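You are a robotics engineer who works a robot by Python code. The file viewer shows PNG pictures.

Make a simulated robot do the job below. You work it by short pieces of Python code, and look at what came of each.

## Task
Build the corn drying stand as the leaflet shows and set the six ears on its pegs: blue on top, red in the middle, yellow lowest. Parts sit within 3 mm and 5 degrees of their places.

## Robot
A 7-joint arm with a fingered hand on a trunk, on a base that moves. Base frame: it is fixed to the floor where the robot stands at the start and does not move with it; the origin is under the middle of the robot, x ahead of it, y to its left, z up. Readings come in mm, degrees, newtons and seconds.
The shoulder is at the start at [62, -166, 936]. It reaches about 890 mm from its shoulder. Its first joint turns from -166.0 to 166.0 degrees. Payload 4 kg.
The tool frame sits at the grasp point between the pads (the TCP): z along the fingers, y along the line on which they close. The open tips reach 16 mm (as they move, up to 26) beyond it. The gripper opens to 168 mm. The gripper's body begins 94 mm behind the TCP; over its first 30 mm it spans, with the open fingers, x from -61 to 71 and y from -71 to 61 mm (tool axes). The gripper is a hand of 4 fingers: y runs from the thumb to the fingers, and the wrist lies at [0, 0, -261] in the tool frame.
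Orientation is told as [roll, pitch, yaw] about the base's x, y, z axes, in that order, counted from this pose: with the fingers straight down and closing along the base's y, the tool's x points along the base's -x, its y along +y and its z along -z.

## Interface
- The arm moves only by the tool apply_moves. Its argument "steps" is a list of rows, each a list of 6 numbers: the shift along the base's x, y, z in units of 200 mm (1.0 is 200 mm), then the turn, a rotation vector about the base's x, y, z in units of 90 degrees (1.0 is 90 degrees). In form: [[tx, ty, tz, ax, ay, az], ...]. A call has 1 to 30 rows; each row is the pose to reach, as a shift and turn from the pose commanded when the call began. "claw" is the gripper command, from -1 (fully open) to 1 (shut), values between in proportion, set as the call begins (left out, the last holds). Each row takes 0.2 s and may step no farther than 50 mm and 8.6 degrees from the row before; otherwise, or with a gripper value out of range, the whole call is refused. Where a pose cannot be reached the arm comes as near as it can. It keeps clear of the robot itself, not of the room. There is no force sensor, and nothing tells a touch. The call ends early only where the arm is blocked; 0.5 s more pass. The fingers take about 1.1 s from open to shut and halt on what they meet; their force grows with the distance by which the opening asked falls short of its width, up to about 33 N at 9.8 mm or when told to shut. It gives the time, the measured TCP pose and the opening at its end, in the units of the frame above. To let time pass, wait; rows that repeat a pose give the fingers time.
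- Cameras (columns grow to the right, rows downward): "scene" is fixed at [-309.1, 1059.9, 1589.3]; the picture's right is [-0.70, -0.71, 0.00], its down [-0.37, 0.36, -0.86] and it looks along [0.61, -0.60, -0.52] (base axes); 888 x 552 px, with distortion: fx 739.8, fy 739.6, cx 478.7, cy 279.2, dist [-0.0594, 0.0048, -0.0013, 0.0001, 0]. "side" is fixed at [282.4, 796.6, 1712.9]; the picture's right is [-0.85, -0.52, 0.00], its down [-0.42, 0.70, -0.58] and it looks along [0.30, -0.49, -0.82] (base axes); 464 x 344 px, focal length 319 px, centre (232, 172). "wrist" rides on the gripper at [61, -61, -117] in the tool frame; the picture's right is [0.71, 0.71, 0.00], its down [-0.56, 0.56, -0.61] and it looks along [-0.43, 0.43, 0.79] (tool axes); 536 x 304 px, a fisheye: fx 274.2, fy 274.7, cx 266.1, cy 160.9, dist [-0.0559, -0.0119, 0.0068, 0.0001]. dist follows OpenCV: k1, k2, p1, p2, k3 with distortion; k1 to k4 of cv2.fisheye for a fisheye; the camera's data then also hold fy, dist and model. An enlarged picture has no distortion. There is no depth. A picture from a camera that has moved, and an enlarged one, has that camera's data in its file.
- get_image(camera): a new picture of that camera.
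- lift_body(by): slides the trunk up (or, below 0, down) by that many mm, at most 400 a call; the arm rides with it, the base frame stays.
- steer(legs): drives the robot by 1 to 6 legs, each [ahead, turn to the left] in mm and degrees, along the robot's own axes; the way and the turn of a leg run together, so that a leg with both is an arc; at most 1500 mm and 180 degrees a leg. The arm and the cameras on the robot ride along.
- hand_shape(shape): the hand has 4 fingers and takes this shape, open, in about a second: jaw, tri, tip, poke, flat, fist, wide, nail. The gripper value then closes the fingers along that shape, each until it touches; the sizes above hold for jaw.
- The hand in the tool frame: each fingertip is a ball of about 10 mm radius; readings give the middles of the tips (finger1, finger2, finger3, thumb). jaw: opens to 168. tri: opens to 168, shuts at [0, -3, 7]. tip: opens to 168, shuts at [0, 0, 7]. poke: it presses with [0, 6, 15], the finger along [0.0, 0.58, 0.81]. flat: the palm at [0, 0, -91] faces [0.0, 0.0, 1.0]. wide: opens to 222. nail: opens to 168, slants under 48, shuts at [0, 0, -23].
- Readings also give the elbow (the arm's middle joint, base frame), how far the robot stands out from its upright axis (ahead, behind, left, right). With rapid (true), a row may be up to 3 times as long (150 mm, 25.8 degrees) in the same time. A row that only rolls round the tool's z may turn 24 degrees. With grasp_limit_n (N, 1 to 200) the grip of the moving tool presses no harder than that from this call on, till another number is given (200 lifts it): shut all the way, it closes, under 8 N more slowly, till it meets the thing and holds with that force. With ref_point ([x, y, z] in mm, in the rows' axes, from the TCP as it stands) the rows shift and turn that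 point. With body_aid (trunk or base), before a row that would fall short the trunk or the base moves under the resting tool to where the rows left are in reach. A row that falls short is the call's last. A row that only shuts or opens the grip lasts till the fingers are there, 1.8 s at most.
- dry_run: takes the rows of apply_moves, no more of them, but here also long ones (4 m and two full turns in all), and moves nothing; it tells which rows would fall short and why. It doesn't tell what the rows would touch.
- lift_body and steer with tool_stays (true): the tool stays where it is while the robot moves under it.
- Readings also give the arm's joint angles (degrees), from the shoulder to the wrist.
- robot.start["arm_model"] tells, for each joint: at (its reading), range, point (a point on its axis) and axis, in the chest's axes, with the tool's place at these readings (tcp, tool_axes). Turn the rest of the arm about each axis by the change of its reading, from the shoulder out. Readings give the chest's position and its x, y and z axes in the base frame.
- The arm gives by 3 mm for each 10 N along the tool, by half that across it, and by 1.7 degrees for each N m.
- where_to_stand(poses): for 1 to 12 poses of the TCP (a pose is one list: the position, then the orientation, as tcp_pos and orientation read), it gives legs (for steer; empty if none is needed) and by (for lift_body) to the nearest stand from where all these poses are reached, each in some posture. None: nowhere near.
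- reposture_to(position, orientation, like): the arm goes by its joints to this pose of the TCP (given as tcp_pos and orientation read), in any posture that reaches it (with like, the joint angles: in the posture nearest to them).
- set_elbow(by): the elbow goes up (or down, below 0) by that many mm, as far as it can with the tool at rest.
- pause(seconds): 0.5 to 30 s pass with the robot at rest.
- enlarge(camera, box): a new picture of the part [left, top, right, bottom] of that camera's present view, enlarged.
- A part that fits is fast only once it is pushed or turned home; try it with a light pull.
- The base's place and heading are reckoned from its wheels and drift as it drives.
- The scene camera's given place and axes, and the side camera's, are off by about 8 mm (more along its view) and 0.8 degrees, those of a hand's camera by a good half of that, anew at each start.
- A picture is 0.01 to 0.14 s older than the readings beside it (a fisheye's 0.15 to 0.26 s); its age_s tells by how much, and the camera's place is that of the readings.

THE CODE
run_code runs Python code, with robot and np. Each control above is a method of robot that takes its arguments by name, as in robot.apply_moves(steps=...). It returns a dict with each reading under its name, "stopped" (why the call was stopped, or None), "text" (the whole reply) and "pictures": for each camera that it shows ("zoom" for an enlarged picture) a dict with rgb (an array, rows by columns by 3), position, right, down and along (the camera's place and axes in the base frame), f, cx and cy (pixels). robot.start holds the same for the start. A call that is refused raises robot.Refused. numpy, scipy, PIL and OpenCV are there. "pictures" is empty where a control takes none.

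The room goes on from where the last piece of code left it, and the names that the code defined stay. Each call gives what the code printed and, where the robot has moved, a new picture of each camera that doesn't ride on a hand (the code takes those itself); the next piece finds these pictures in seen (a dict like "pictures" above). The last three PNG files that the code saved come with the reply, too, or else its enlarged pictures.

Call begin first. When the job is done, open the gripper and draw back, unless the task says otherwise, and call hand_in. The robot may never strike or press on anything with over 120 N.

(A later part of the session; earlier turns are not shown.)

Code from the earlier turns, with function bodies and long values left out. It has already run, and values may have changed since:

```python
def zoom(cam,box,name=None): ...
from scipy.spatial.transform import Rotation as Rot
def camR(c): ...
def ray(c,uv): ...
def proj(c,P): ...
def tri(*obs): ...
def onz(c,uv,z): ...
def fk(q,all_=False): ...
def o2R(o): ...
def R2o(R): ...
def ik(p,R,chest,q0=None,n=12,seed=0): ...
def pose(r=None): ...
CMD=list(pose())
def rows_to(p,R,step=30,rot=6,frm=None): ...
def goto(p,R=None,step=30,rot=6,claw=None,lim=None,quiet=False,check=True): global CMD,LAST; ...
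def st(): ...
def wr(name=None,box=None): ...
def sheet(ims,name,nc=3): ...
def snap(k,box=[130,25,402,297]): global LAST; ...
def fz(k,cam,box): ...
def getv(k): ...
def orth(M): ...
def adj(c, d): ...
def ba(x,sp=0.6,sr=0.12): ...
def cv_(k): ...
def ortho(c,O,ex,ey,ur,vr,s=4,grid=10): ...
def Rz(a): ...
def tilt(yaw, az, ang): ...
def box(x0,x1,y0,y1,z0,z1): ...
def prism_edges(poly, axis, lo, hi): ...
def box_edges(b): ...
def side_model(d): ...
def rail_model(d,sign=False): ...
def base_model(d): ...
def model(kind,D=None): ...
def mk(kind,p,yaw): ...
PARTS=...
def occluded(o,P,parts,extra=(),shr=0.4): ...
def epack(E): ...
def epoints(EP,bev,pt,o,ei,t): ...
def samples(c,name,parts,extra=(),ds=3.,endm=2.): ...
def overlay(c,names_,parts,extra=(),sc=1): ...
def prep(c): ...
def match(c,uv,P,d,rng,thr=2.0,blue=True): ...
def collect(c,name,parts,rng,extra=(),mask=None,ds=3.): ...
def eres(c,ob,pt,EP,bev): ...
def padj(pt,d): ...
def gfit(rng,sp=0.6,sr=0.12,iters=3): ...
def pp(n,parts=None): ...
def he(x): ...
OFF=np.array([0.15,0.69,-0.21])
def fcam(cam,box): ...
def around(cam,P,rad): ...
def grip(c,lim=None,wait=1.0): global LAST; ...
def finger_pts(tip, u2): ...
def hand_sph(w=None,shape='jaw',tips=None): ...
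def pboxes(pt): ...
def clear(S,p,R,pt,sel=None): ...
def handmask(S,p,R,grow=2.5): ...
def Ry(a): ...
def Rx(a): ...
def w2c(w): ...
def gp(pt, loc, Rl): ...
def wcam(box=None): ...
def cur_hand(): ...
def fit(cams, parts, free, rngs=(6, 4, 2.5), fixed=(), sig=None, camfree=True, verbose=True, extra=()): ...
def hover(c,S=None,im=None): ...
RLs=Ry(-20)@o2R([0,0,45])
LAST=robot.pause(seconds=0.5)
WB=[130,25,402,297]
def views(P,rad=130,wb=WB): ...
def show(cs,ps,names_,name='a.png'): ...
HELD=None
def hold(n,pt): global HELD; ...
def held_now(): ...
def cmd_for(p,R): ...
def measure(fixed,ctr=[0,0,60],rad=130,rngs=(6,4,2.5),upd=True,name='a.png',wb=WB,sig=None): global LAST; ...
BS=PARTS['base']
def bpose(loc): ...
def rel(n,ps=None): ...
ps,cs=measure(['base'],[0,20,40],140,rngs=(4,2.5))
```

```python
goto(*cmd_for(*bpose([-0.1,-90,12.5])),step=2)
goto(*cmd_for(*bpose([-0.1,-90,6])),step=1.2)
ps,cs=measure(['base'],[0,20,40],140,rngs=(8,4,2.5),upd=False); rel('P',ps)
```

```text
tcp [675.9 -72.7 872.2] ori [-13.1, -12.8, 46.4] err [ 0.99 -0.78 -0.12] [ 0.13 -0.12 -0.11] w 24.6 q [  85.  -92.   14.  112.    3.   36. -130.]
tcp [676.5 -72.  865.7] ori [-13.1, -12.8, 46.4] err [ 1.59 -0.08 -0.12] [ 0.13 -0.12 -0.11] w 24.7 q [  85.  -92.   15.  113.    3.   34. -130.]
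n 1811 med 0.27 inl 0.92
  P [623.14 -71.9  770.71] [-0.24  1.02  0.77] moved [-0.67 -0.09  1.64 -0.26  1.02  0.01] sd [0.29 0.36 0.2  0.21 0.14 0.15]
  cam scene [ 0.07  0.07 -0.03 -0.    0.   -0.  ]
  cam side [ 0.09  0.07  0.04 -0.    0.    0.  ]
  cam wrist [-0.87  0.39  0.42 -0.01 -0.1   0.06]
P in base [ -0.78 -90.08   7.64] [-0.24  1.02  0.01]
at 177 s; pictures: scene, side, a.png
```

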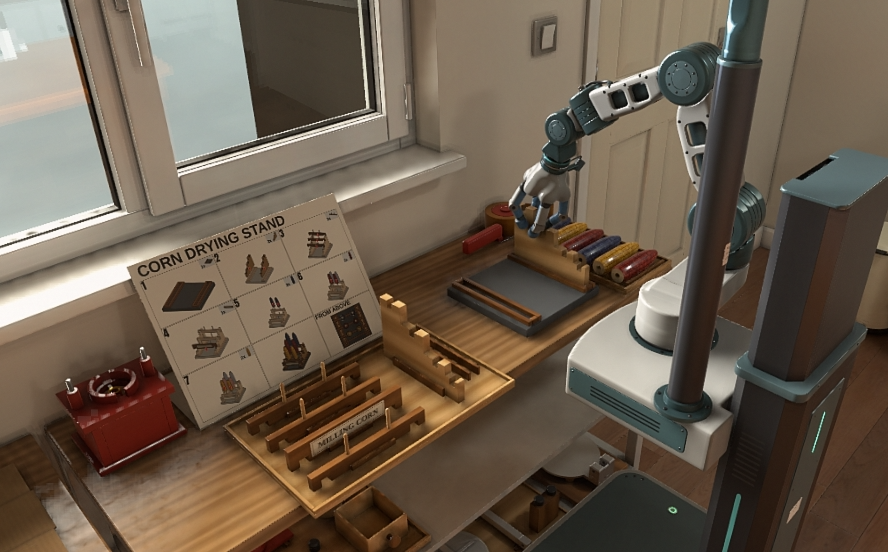

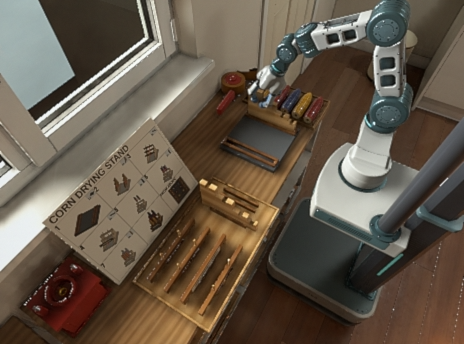

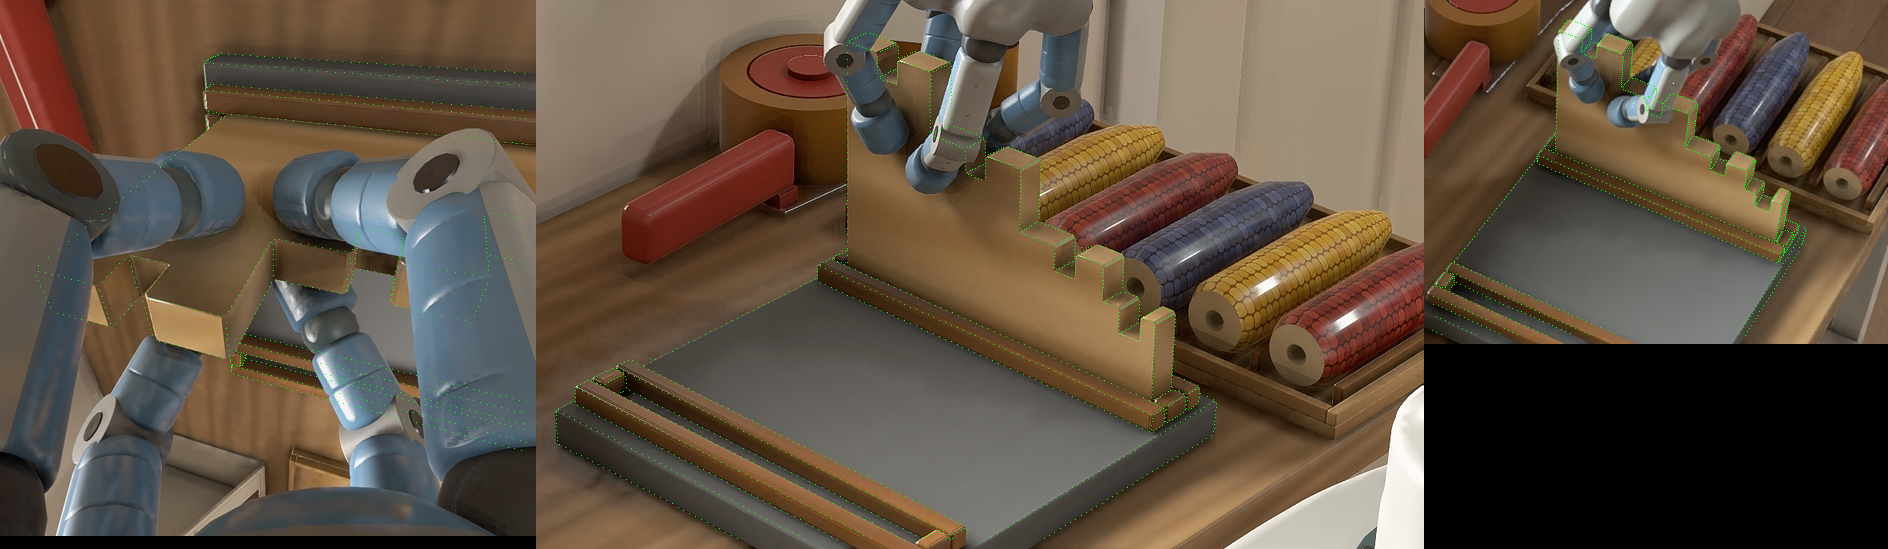

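```python
goto(CMD[0]+[0.3,0,2.5],step=1); goto(CMD[0]+[0.7,0,0],step=1); goto(CMD[0]+[0,0,-5],step=1)
ps,cs=measure(['base'],[0,20,40],140,rngs=(8,4,2.5),upd=False); rel('P',ps); rel('P')
```

```text
tcp [674.1 -72.8 867.4] ori [-13.2, -12.7, 46.4] err [-1.11 -0.88 -0.92] [-0.01 -0.12 -0.14] w 24.0 q [  85.  -92.   14.  113.    3.   35. -130.]
tcp [676.6 -72.7 868.1] ori [-13.1, -12.8, 46.4] err [ 0.69 -0.78 -0.22] [ 0.13 -0.12 -0.11] w 24.0 q [  84.  -92.   14.  112.    3.   35. -130.]
tcp [676.4 -72.8 863. ] ori [-13.1, -12.6, 46.5] err [ 0.49 -0.88 -0.32] [-0.01  0.02 -0.01] w 23.9 q [  84.  -92.   15.  113.    3.   34. -130.]
n 1815 med 0.26 inl 0.91
  P [624.4  -71.64 767.54] [0.02 0.72 0.84] moved [-0.42  0.18  0.97  0.01  0.73  0.08] sd [0.3  0.36 0.2  0.21 0.14 0.15]
  cam scene [ 0.07  0.1  -0.03 -0.    0.   -0.  ]
  cam side [ 0.1   0.06  0.04 -0.    0.    0.  ]
  cam wrist [-0.72  0.28  0.48  0.01 -0.08  0.05]
P in base [  0.48 -89.83   4.47] [0.02 0.72 0.08]
P in base [  0.9  -90.01   3.5 ] [ 0.  0. -0.]
at 181 s; pictures: scene, side, a.png
```

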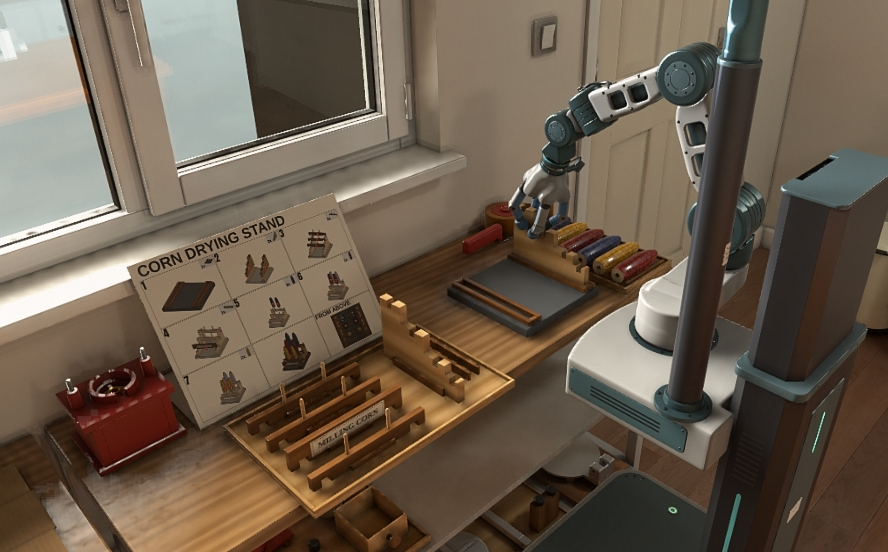

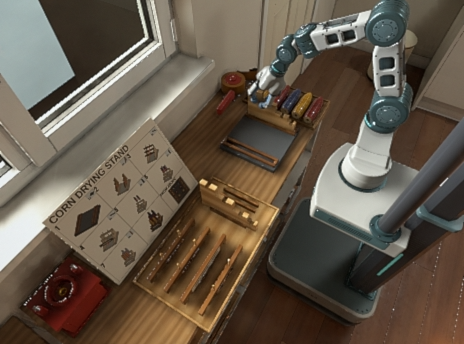

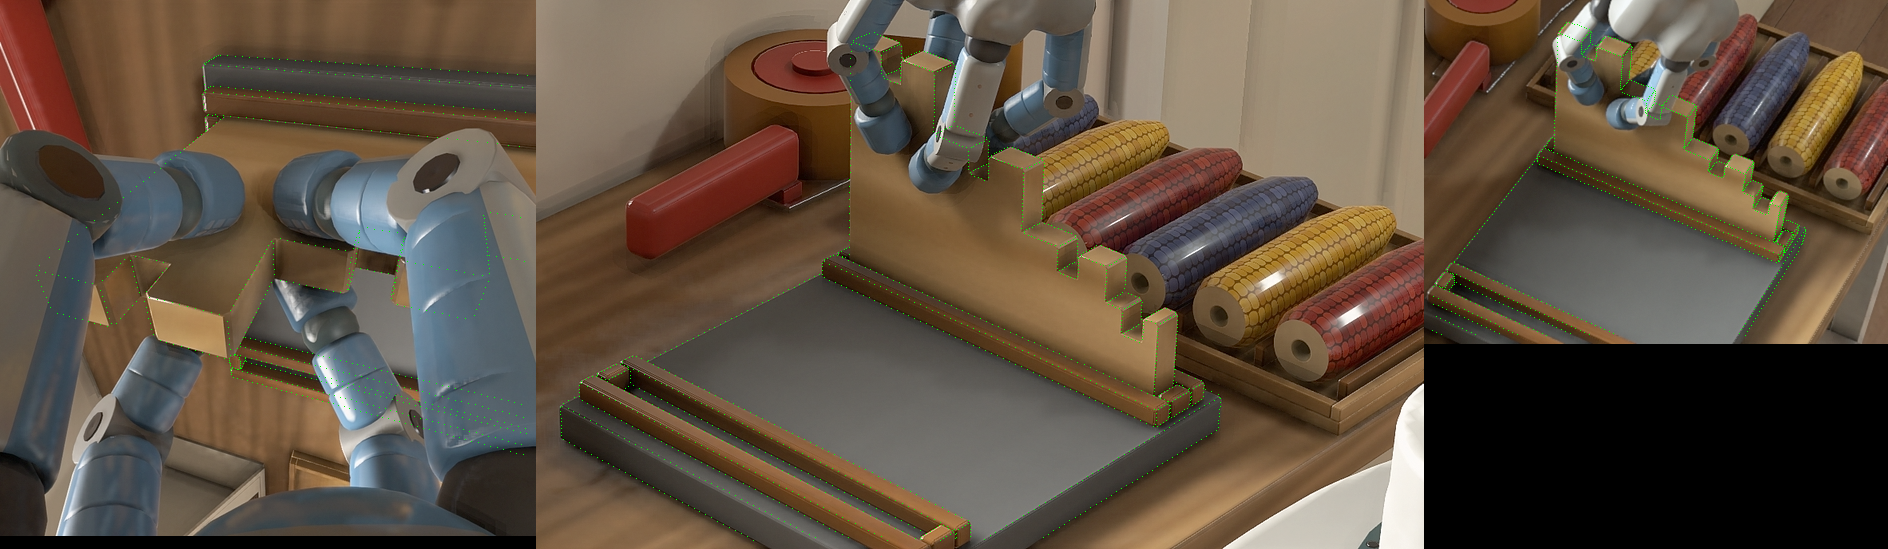

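```python
hold('P',ps['P'])
goto(*cmd_for(*bpose([0.2,-90,-2.0])),step=1)
ps,cs=measure(['base'],[0,20,40],140,rngs=(8,4,2.5),upd=False); rel('P',ps); rel('P'); print(LAST['fingertips'])
```

```text
tcp [675.  -73.  859.5] ori [-13.8, -13.2, 46.5] err [ 0.58 -0.84  2.  ] [-0.04 -0.17 -0.09] w 24.0 q [  85.  -92.   15.  114.    3.   32. -130.]
n 1840 med 0.27 inl 0.91
  P [623.88 -72.08 762.07] [0.15 0.04 0.86] moved [-0.24 -0.27  1.    0.15  0.05  0.1 ] sd [0.32 0.4  0.2  0.24 0.16 0.16]
  cam scene [ 0.08  0.06 -0.04 -0.    0.   -0.  ]
  cam side [ 0.06  0.03  0.04 -0.    0.    0.  ]
  cam wrist [-0.87  0.36  0.16 -0.02 -0.07  0.02]
P in base [ -0.04 -90.27  -1.  ] [0.15 0.04 0.1 ]
P in base [  0.2 -90.   -2. ] [-0.  0.  0.]
[[19.4, 0.2, 6.1], [0.4, 20.9, 6.3], [-20.3, -0.1, 5.4], [0.4, -19.9, 6.5]]
at 183 s; pictures: scene, side, a.png
```

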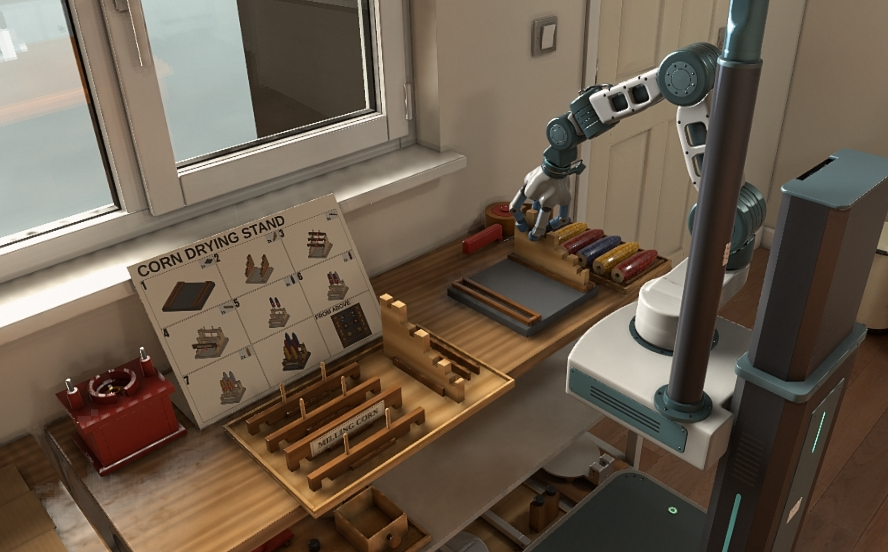

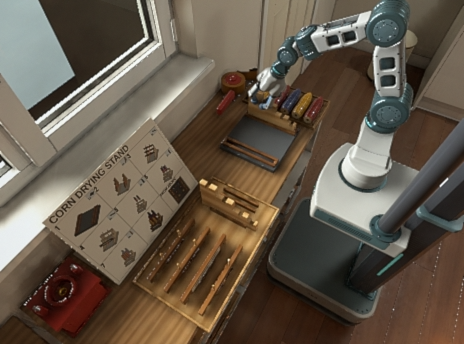

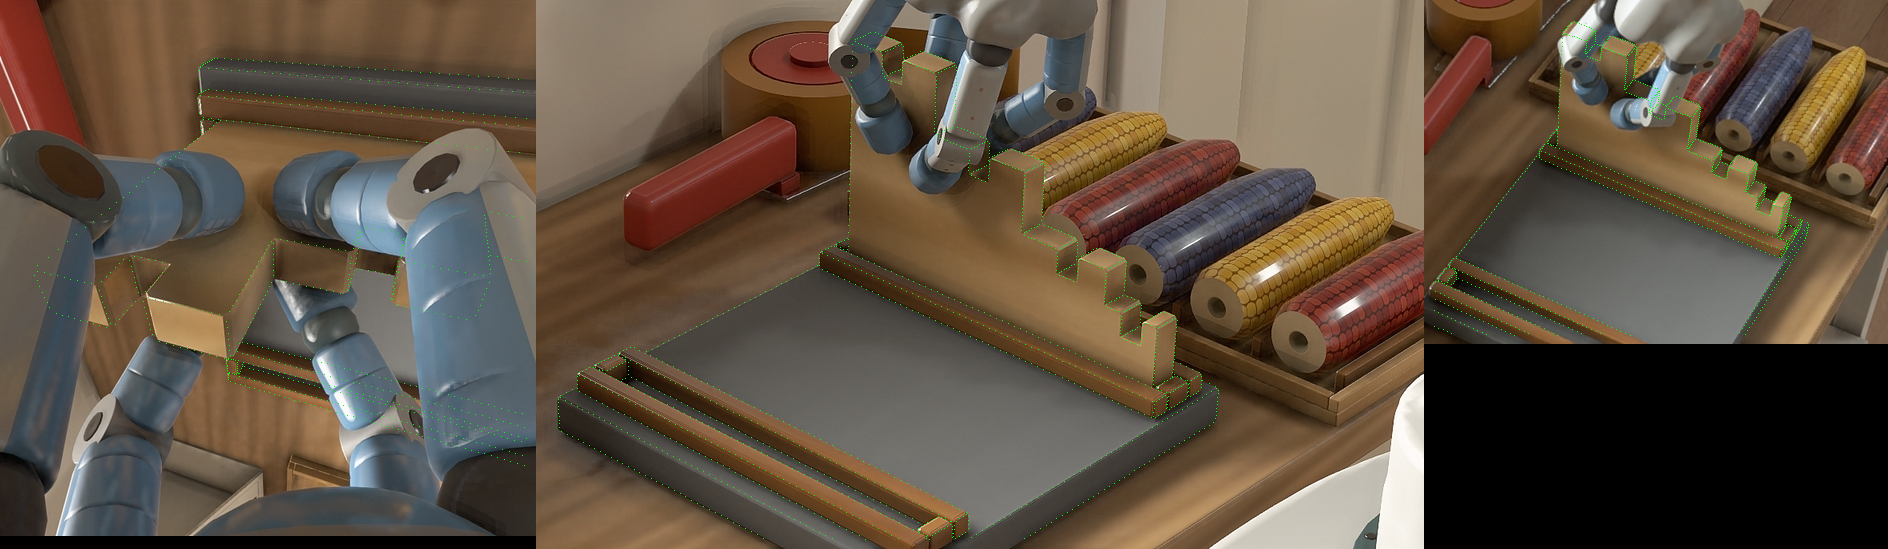

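```python
goto(CMD[0]+[0,0,-2],step=1)
ps,cs=measure(['base'],[0,20,40],140,rngs=(8,4,2.5),upd=False,name=None); rel('P',ps)
goto(CMD[0]+[0,0,2.5],step=1)
grip(w2c(47),lim=6,wait=0.5)
PARTS['P']=ps['P']; HELD=None
goto(CMD[0]+[0,0,70],step=8)
def check(free,fixed,P,rad=140,name='a.png',rngs=(6,4,2.5),upd=True,wb=WB,sig=None):
    global LAST
    LAST=robot.pause(seconds=0.5); cs=views(P,rad,wb); ps,cs=fit(cs,PARTS,free,fixed=fixed,rngs=rngs,sig=sig)
    if upd:
        for n in free: PARTS[n]=ps[n]
    if name: show(cs,ps,list(free)+list(fixed),name)
    return ps,cs
ps,cs=check(['P'],['base'],BS['p']+[0,-40,50]); rel('P')
```

```text
tcp [675.  -73.  859.4] ori [-13.8, -13.2, 46.5] err [ 0.58 -0.84  3.9 ] [-0.04 -0.17 -0.09] w 24.0 q [  85.  -92.   15.  114.    3.   32. -130.]
n 1855 med 0.27 inl 0.90
  P [623.95 -72.14 761.73] [0.33 0.11 0.92] moved [-0.16 -0.33  2.66  0.33  0.12  0.16] sd [0.32 0.4  0.2  0.24 0.16 0.16]
  cam scene [ 0.1   0.1  -0.04 -0.    0.   -0.  ]
  cam side [-0.01  0.04  0.04 -0.   -0.    0.  ]
  cam wrist [-1.27  0.58 -0.47 -0.15 -0.17  0.01]
P in base [  0.03 -90.33  -1.34] [0.33 0.11 0.16]
tcp [675.  -73.  859.6] ori [-13.8, -13.1, 46.5] err [ 0.58 -0.84  1.6 ] [-0.11 -0.1  -0.09] w 24.0 q [  85.  -92.   15.  114.    3.   32. -130.]
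claw 0.44047619047619047 w 47.1 [[33.0, 0.0, 7.5], [0.2, 33.0, 7.2], [-32.7, 0.1, 5.7], [0.3, -33.0, 7.3]]
tcp [673.6 -73.1 928.5] ori [-13.6, -12.9, 46.5] err [-0.82 -0.94  0.5 ] [-0.12  0.18 -0.04] w 47.1 q [  83.  -90.    7.  110.    4.   45. -130.]
n 2024 med 0.27 inl 0.92
  P [623.86 -71.91 762.38] [0.14 0.02 0.84] moved [-0.09  0.23  0.65 -0.19 -0.1  -0.07] sd [0.35 0.43 0.22 0.23 0.17 0.17]
  cam scene [ 0.06  0.08 -0.04 -0.    0.   -0.  ]
  cam side [ 0.04  0.06  0.05 -0.    0.    0.  ]
  cam wrist [0.04 0.   0.26 0.04 0.13 0.03]
P in base [ -0.06 -90.1   -0.69] [0.14 0.02 0.08]
at 190 s; pictures: scene, side, a.png
```

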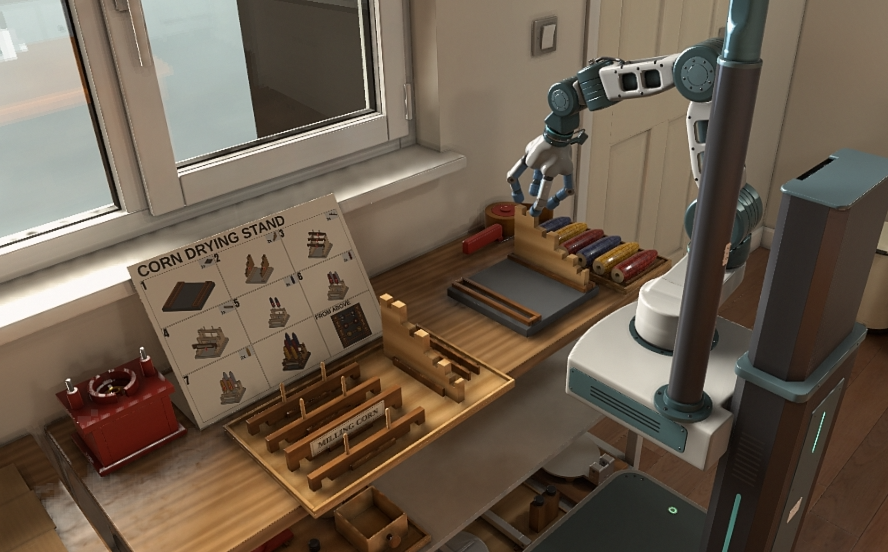

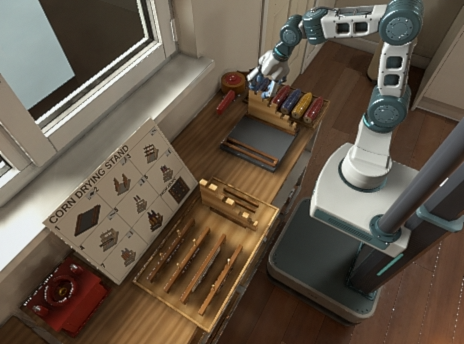

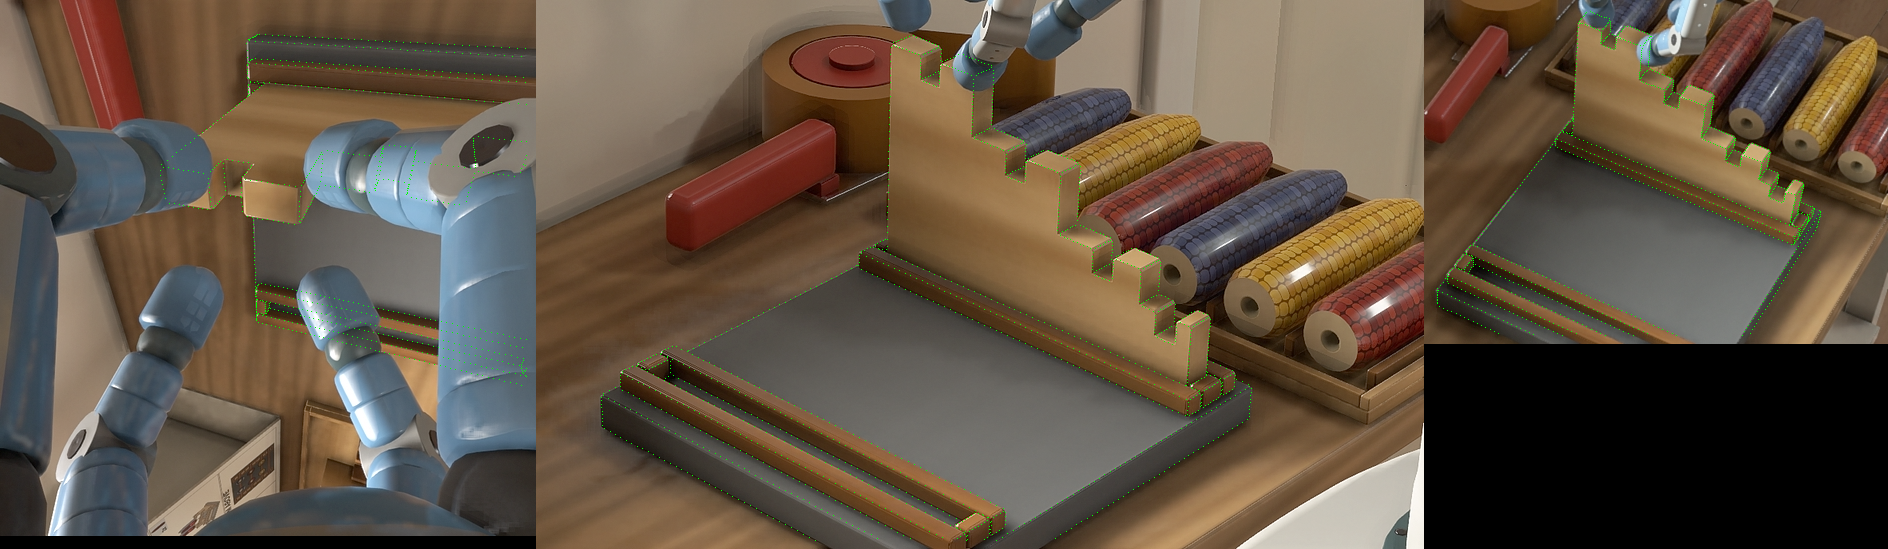

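```python
CH=np.array([168.8,52.8,1016.4])
def repost(p,R,like):
    global LAST,CMD
    LAST=robot.reposture_to(position=list(map(float,p)),orientation=list(map(float,R2o(R))),like=list(map(float,like))); CMD=[np.array(p,float),R]
    if LAST['stopped']: print(LAST['text'])
    st()
LOCs=[32,0,80]; pg,Rg=gp(PARTS['Q'],LOCs,RLs)
goto(CMD[0]+[0,0,50]); goto([590,200,1000],Rg)
for s in ik(pg,Rg,CH,n=6)[:3]: print(s)
s=ik(CMD[0],Rg,CH,q0=np.array([15,-65,0,110,20,50,-100.]),n=1)[0]; print(s)
repost(CMD[0],Rg,s[2])
goto(pg+[0,0,110],Rg); goto(pg+[0,0,70],Rg,step=15)
ps,cs=check([],['Q'],PARTS['Q']['p']+[0,0,100])
```

```text
tcp [672.8 -71.7 979.1] ori [-13.7, -13.0, 46.6] err [-1.62  0.46  1.1 ] [-0.12  0.04  0.04] w 47.1 q [  80.  -88.    3.  104.    5.   54. -131.]
tcp [ 588.5  199.6 1000.9] ori [-14.5, -13.7, 47.8] err [-1.5 -0.4  0.9] [-0.26  0.15  0.05] w 47.1 q [  54. -121.    5.   99.   42.   62. -108.]
(np.float64(9.528152935649241e-05), np.float64(30.348151274357832), array([  3.64, -82.44,  19.07, 116.65,  24.81,  37.19, -73.52]))
(np.float64(9.202649047995163e-05), np.float64(30.341959616831943), array([  3.63, -82.43,  19.06, 116.66,  24.81,  37.19, -73.52]))
(np.float64(0.0049111661307375525), np.float64(26.922846371154634), array([ -0.96, -77.34,  16.79, 120.08,  24.35,  35.99, -73.33]))
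(np.float64(0.00021253930082984097), np.float64(25.50060700246334), array([  19.17,  -92.14,  -16.73,  121.5 ,   43.59,   61.85, -104.06]))
tcp [ 588.8  199.6 1000.4] ori [-14.7, -13.8, 47.9] err [-1.2 -0.4  0.4] [-0.32 -0.06  0.1 ] w 47.1 q [  25.  -98.  -13.  118.   44.   62. -104.]
tcp [580.2 371.9 941.2] ori [-14.7, -13.8, 47.8] err [-0.36  0.15 -1.43] [-0.32 -0.06  0.  ] w 47.1 q [  6. -88.  11. 103.  38.  57. -88.]
tcp [580.7 372.2 901.3] ori [-14.6, -14.0, 47.9] err [ 0.14  0.45 -1.33] [-0.11 -0.12  0.12] w 47.1 q [  9. -89.  15. 107.  32.  50. -82.]
n 652 med 0.28 inl 0.92
  cam scene [-0.04  0.03 -0.01 -0.   -0.   -0.  ]
  cam side [ 0.02 -0.01  0.02  0.    0.    0.  ]
  cam wrist [-0.38  0.12  0.08 -0.05 -0.07 -0.  ]
at 198 s; pictures: scene, side, a.png
```

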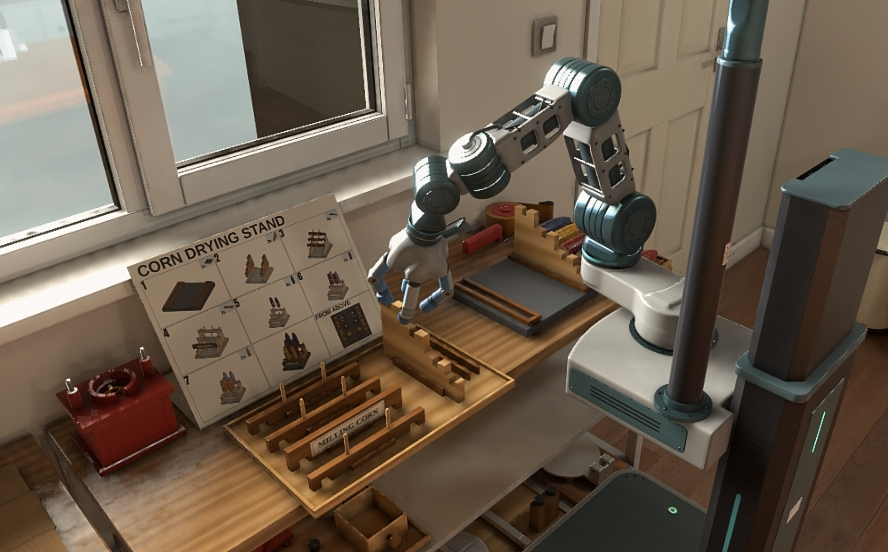

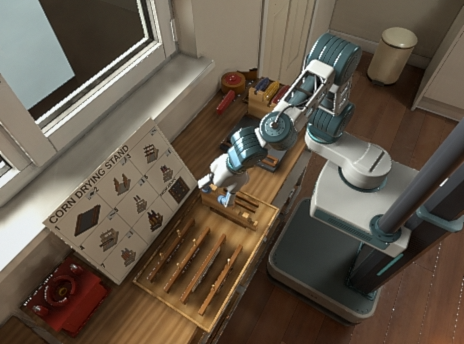

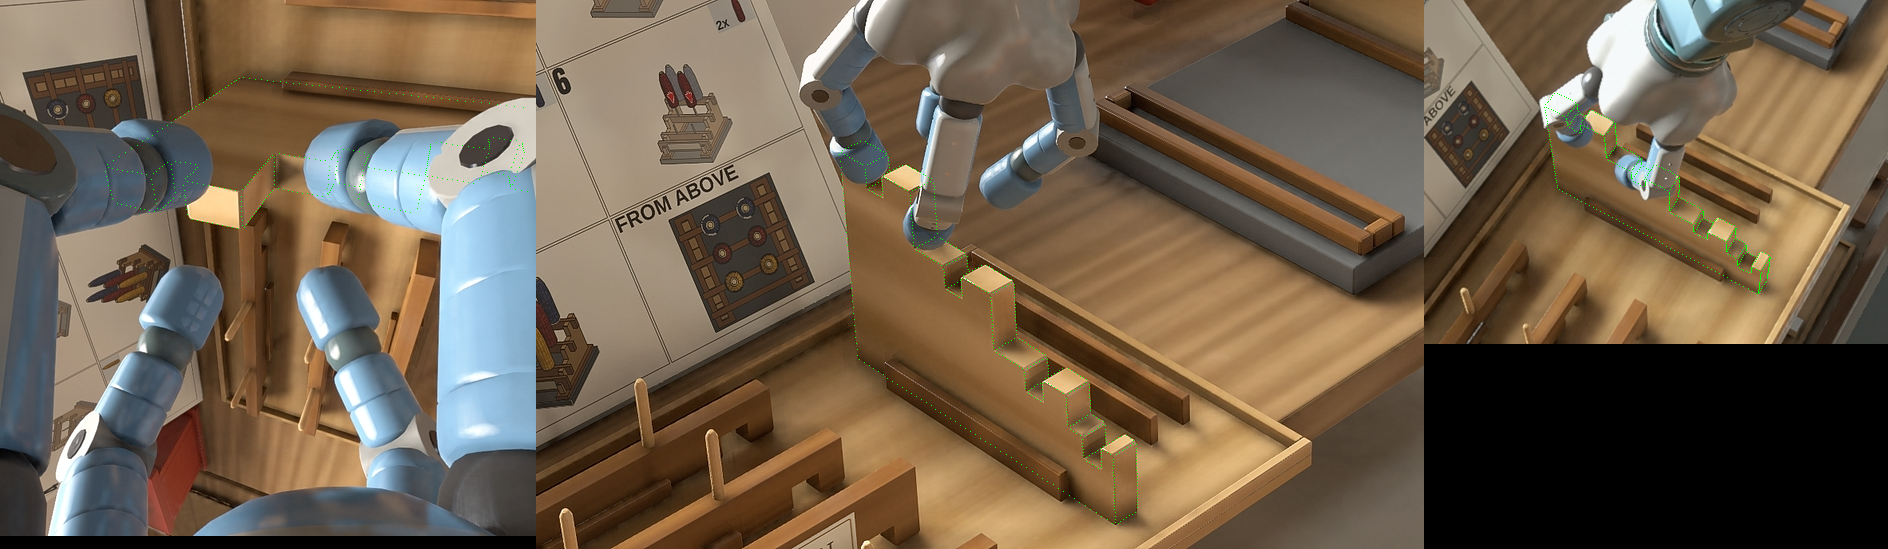

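```python
goto(pg,Rg,step=8)
grip(1,lim=6,wait=1.0); grip(1,lim=20,wait=0.5)
hold('Q',PARTS['Q'])
goto(CMD[0]+[0,0,30],step=5)
ps,cs=measure([],[0,0,70],name=None)
goto(CMD[0]+[0,0,40],step=10)
goto(*cmd_for(*bpose([0,200,55])),step=20)
goto(*cmd_for(*bpose([0,90,55])),step=20)
goto(*cmd_for(*bpose([0,90,19])),step=8)
ps,cs=measure(['base','P'],[0,-20,40],140); rel('Q')
```

```text
tcp [580.7 370.6 832.4] ori [-14.6, -14.0, 47.9] err [ 0.14 -1.15 -0.23] [-0.11 -0.12  0.12] w 47.1 q [ 10. -89.  22. 112.  26.  39. -74.]
claw 1 w 23.2 [[20.2, 0.9, 6.0], [0.0, 23.1, 7.5], [-23.0, -0.2, 6.3], [0.4, -19.7, 6.9]]
claw 1 w 23.0 [[18.2, 0.3, 5.8], [-0.8, 21.2, 6.6], [-22.1, -0.3, 5.6], [0.4, -18.4, 6.7]]
tcp [581.2 370.7 863.1] ori [-14.5, -14.0, 47.9] err [ 0.64 -1.05  0.47] [-0.04 -0.05  0.15] w 23.0 q [  9. -89.  18. 110.  28.  44. -77.]
n 611 med 0.23 inl 0.93
  Q [549.5  371.68 778.62] [-0.74 -0.37  1.48] moved [-0.75 -0.25  0.43 -0.73 -0.38  0.52] sd [0.39 0.35 0.41 0.14 0.15 0.1 ]
  cam scene [-0.04 -0.04 -0.    0.   -0.    0.  ]
  cam side [ 0.04  0.08  0.02 -0.    0.    0.  ]
  cam wrist [-0.09 -0.06 -0.11  0.02  0.01 -0.01]
tcp [580.7 373.1 901.1] ori [-14.7, -13.9, 47.8] err [ 0.14  1.35 -1.53] [-0.25 -0.13 -0.  ] w 23.5 q [  8. -88.  14. 108.  32.  50. -82.]
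tcp [650.6 215.4 901.9] ori [-13.5, -14.0, 46.7] err [-1.08 -1.37  0.03] [-0.11  0.28 -0.09] w 23.6 q [ 27. -83.   2. 122.  22.  42. -95.]
tcp [652.6 106.7 901.2] ori [-13.5, -14.2, 46.8] err [-0.54 -0.08 -0.67] [0.03 0.15 0.01] w 23.3 q [  40.  -81.   -7.  132.   16.   39. -105.]
tcp [653.  106.9 866.3] ori [-13.5, -14.1, 46.8] err [-0.14  0.12  0.43] [-0.04  0.21  0.01] w 23.1 q [  39.  -80.   -2.  135.   14.   31. -103.]
n 2267 med 0.29 inl 0.93
  Q [620.91 109.04 782.11] [0.53 0.41 0.91] moved [-0.62  0.87  0.04  0.52  0.42  0.15] sd [0.25 0.2  0.18 0.14 0.13 0.11]
  cam scene [ 0.05  0.07 -0.06 -0.    0.   -0.  ]
  cam side [ 0.07 -0.    0.07 -0.    0.    0.  ]
  cam wrist [ 0.05 -0.01  0.19 -0.02  0.01  0.07]
Q in base [-0.6  90.88 19.04] [0.53 0.41 0.15]
at 213 s; pictures: scene, side, a.png
```

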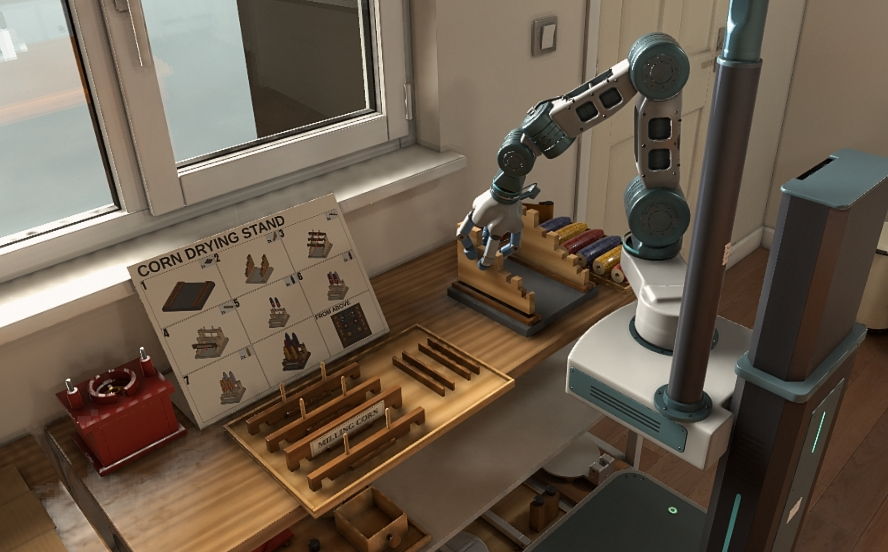

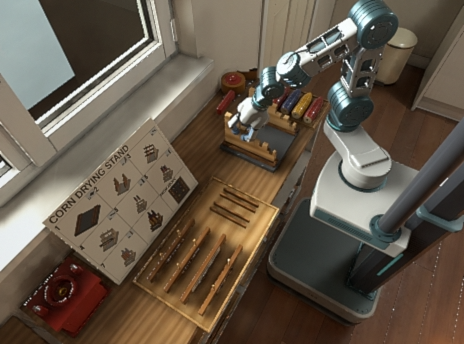

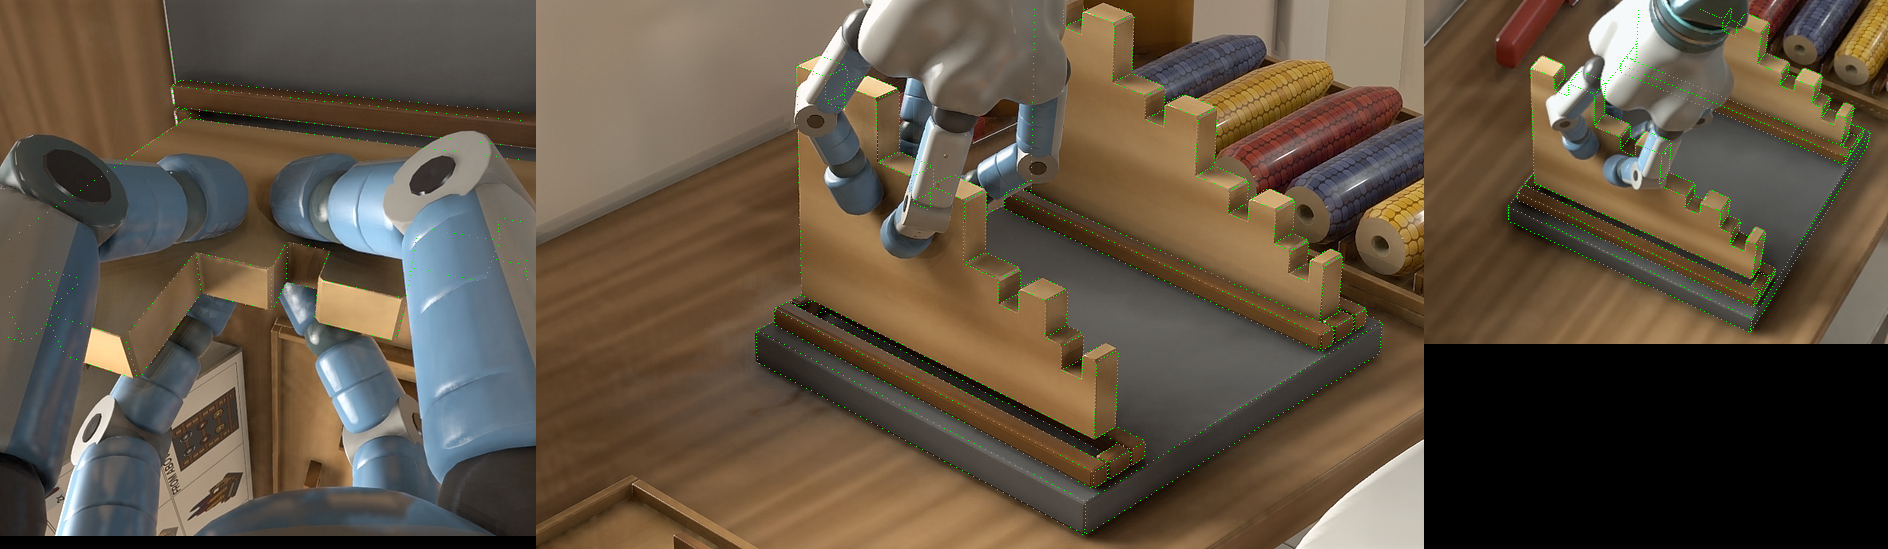

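```python
goto(*cmd_for(*bpose([0.2,90,13.5])),step=3)
ps,cs=measure(['base','P'],[0,-20,40],140,rngs=(4,2.5),name=None); rel('Q')
goto(*cmd_for(*bpose([0.2,90,12])),step=2)
goto(*cmd_for(*bpose([0.2,90,6])),step=1.2)
ps,cs=measure(['base','P'],[0,-20,40],140,rngs=(8,4,2.5),upd=False); rel('Q',ps)
```

```text
tcp [653.1 106.2 861. ] ori [-14.2, -14.1, 47.0] err [-0.25 -0.39  0.43] [0.02 0.14 0.18] w 23.1 q [  39.  -80.   -2.  136.   15.   29. -103.]
n 2229 med 0.29 inl 0.91
  Q [622.09 108.54 777.02] [ 0.14 -0.04  0.92] moved [ 0.36  0.36  0.45  0.14 -0.03  0.16] sd [0.26 0.2  0.18 0.14 0.14 0.11]
  cam scene [ 0.07  0.04 -0.04 -0.    0.   -0.  ]
  cam side [ 0.09 -0.02  0.07  0.    0.    0.  ]
  cam wrist [-0.3   0.19  0.17 -0.1  -0.01  0.03]
Q in base [ 0.56 90.36 13.95] [ 0.14 -0.04  0.16]
tcp [652.6 107.1 857.2] ori [-14.2, -14.2, 47.0] err [-0.44  0.75 -1.41] [0.23 0.03 0.34] w 23.1 q [  39.  -80.   -1.  136.   15.   29. -103.]
tcp [652.7 105.6 851.5] ori [-14.2, -14.1, 47.0] err [-0.34 -0.75 -1.11] [0.16 0.1  0.34] w 23.0 q [  39.  -80.   -0.  137.   14.   28. -102.]
n 2052 med 0.30 inl 0.92
  Q [622.22 108.16 768.94] [-0.29 -0.2   0.81] moved [ 0.49 -0.01 -0.13 -0.29 -0.2   0.05] sd [0.31 0.35 0.21 0.22 0.17 0.13]
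  cam scene [ 0.06  0.07 -0.04 -0.    0.   -0.  ]
  cam side [ 0.08 -0.02  0.07  0.    0.    0.  ]
  cam wrist [-0.34  0.42  0.29 -0.16 -0.03 -0.04]
Q in base [ 0.69 89.98  5.87] [-0.29 -0.2   0.05]
at 217 s; pictures: scene, side, a.png
```

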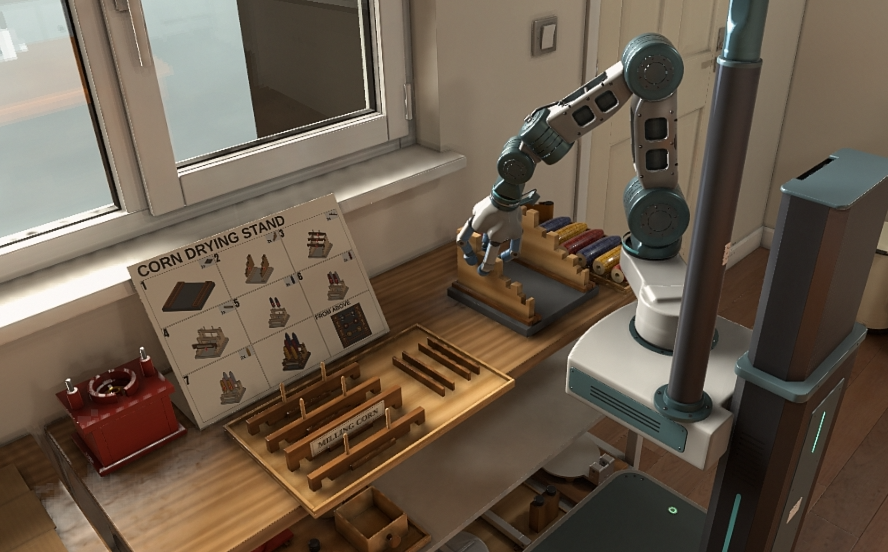

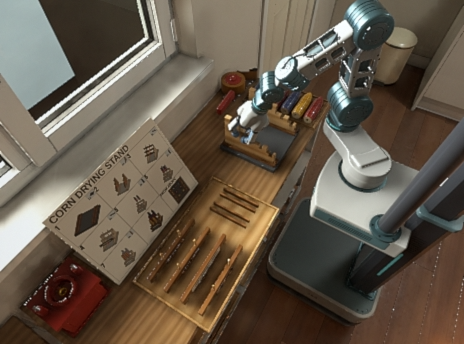

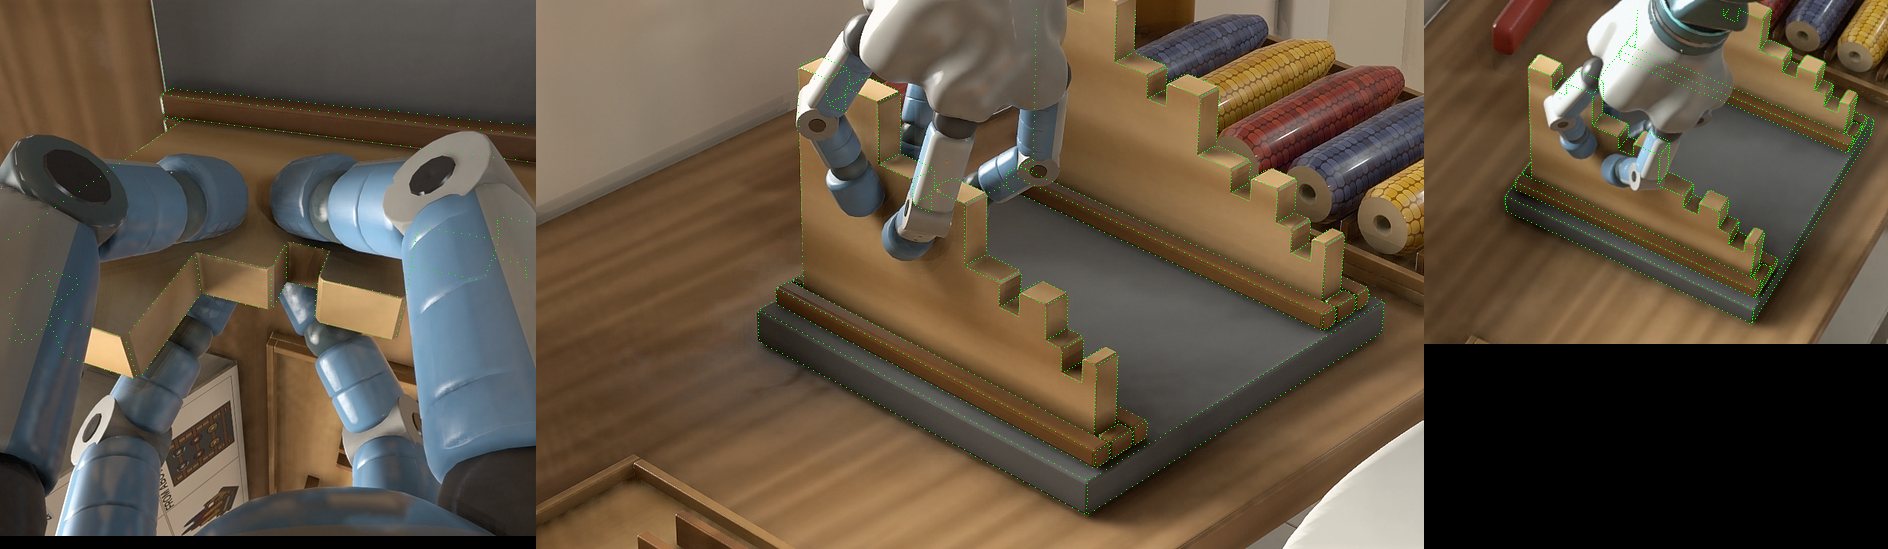

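```python
goto(*cmd_for(*bpose([-0.2,90,-3.5])),step=1.2)
ps,cs=measure(['base','P'],[0,-20,40],140,rngs=(8,4,2.5),upd=False,name=None); l,a=rel('Q',ps)
assert l[2]<0
goto(CMD[0]+[0,0,2.3],step=1)
grip(w2c(47),lim=6,wait=0.5)
PARTS['Q']=ps['Q']; HELD=None
goto(CMD[0]+[0,0,85],step=8)
goto([600,40,1000],o2R([0,0,-45]))
ps,cs=check(['P','Q'],['base'],BS['p']+[0,0,50]); rel('P'); rel('Q')
```

```text
tcp [652.9 104.6 846.8] ori [-14.1, -14.3, 46.9] err [ 0.26 -1.74  3.69] [0.37 0.04 0.27] w 23.2 q [  39.  -80.    1.  137.   14.   26. -102.]
n 2036 med 0.31 inl 0.91
  Q [621.91 107.38 762.23] [-0.1  -0.07  0.94] moved [ 0.58 -0.79  2.66 -0.1  -0.07  0.18] sd [0.33 0.39 0.21 0.25 0.19 0.14]
  cam scene [ 0.09  0.06 -0.04 -0.    0.   -0.  ]
  cam side [ 0.07 -0.05  0.07  0.    0.    0.  ]
  cam wrist [-1.08  0.73 -0.06 -0.19 -0.16 -0.01]
Q in base [ 0.37 89.2  -0.84] [-0.1  -0.07  0.18]
tcp [652.9 104.6 846.9] ori [-14.2, -14.2, 47.0] err [ 0.26 -1.74  1.49] [0.23 0.03 0.34] w 23.1 q [  39.  -80.    1.  137.   14.   26. -102.]
claw 0.44047619047619047 w 47.0 [[32.4, 0.0, 6.9], [0.3, 32.9, 6.3], [-32.3, -0.1, 7.2], [-0.4, -32.6, 6.5]]
tcp [651.4 106.2 931. ] ori [-14.1, -14.2, 47.0] err [-1.24 -0.14  0.59] [0.3  0.1  0.37] w 47.0 q [  38.  -80.  -10.  129.   18.   44. -108.]
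tcp [ 600.7   40.  1000.2] ori [0.0, -0.1, -45.2] err [0.7 0.  0.2] [-0.07 -0.07 -0.2 ] w 47.0 q [ 45. -67. -11. 112.   0.  79. -22.]
n 2660 med 0.28 inl 0.92
  P [623.87 -71.9  762.35] [0.21 0.21 0.74] moved [ 0.01  0.01 -0.03  0.06  0.19 -0.11] sd [0.41 0.61 0.29 0.38 0.23 0.15]
  Q [621.59 107.91 762.53] [0.12 0.13 0.85] moved [-0.32  0.53  0.3   0.22  0.2  -0.09] sd [0.29 0.41 0.22 0.25 0.15 0.13]
  cam scene [ 0.02  0.03 -0.05 -0.    0.   -0.  ]
  cam side [ 0.01 -0.01  0.06  0.   -0.   -0.  ]
  cam wrist [ 0.    0.15 -0.13  0.01 -0.    0.12]
P in base [ -0.05 -90.09  -0.72] [ 0.21  0.21 -0.02]
Q in base [ 0.05 89.74 -0.54] [0.12 0.13 0.09]
at 230 s; pictures: scene, side, a.png
```

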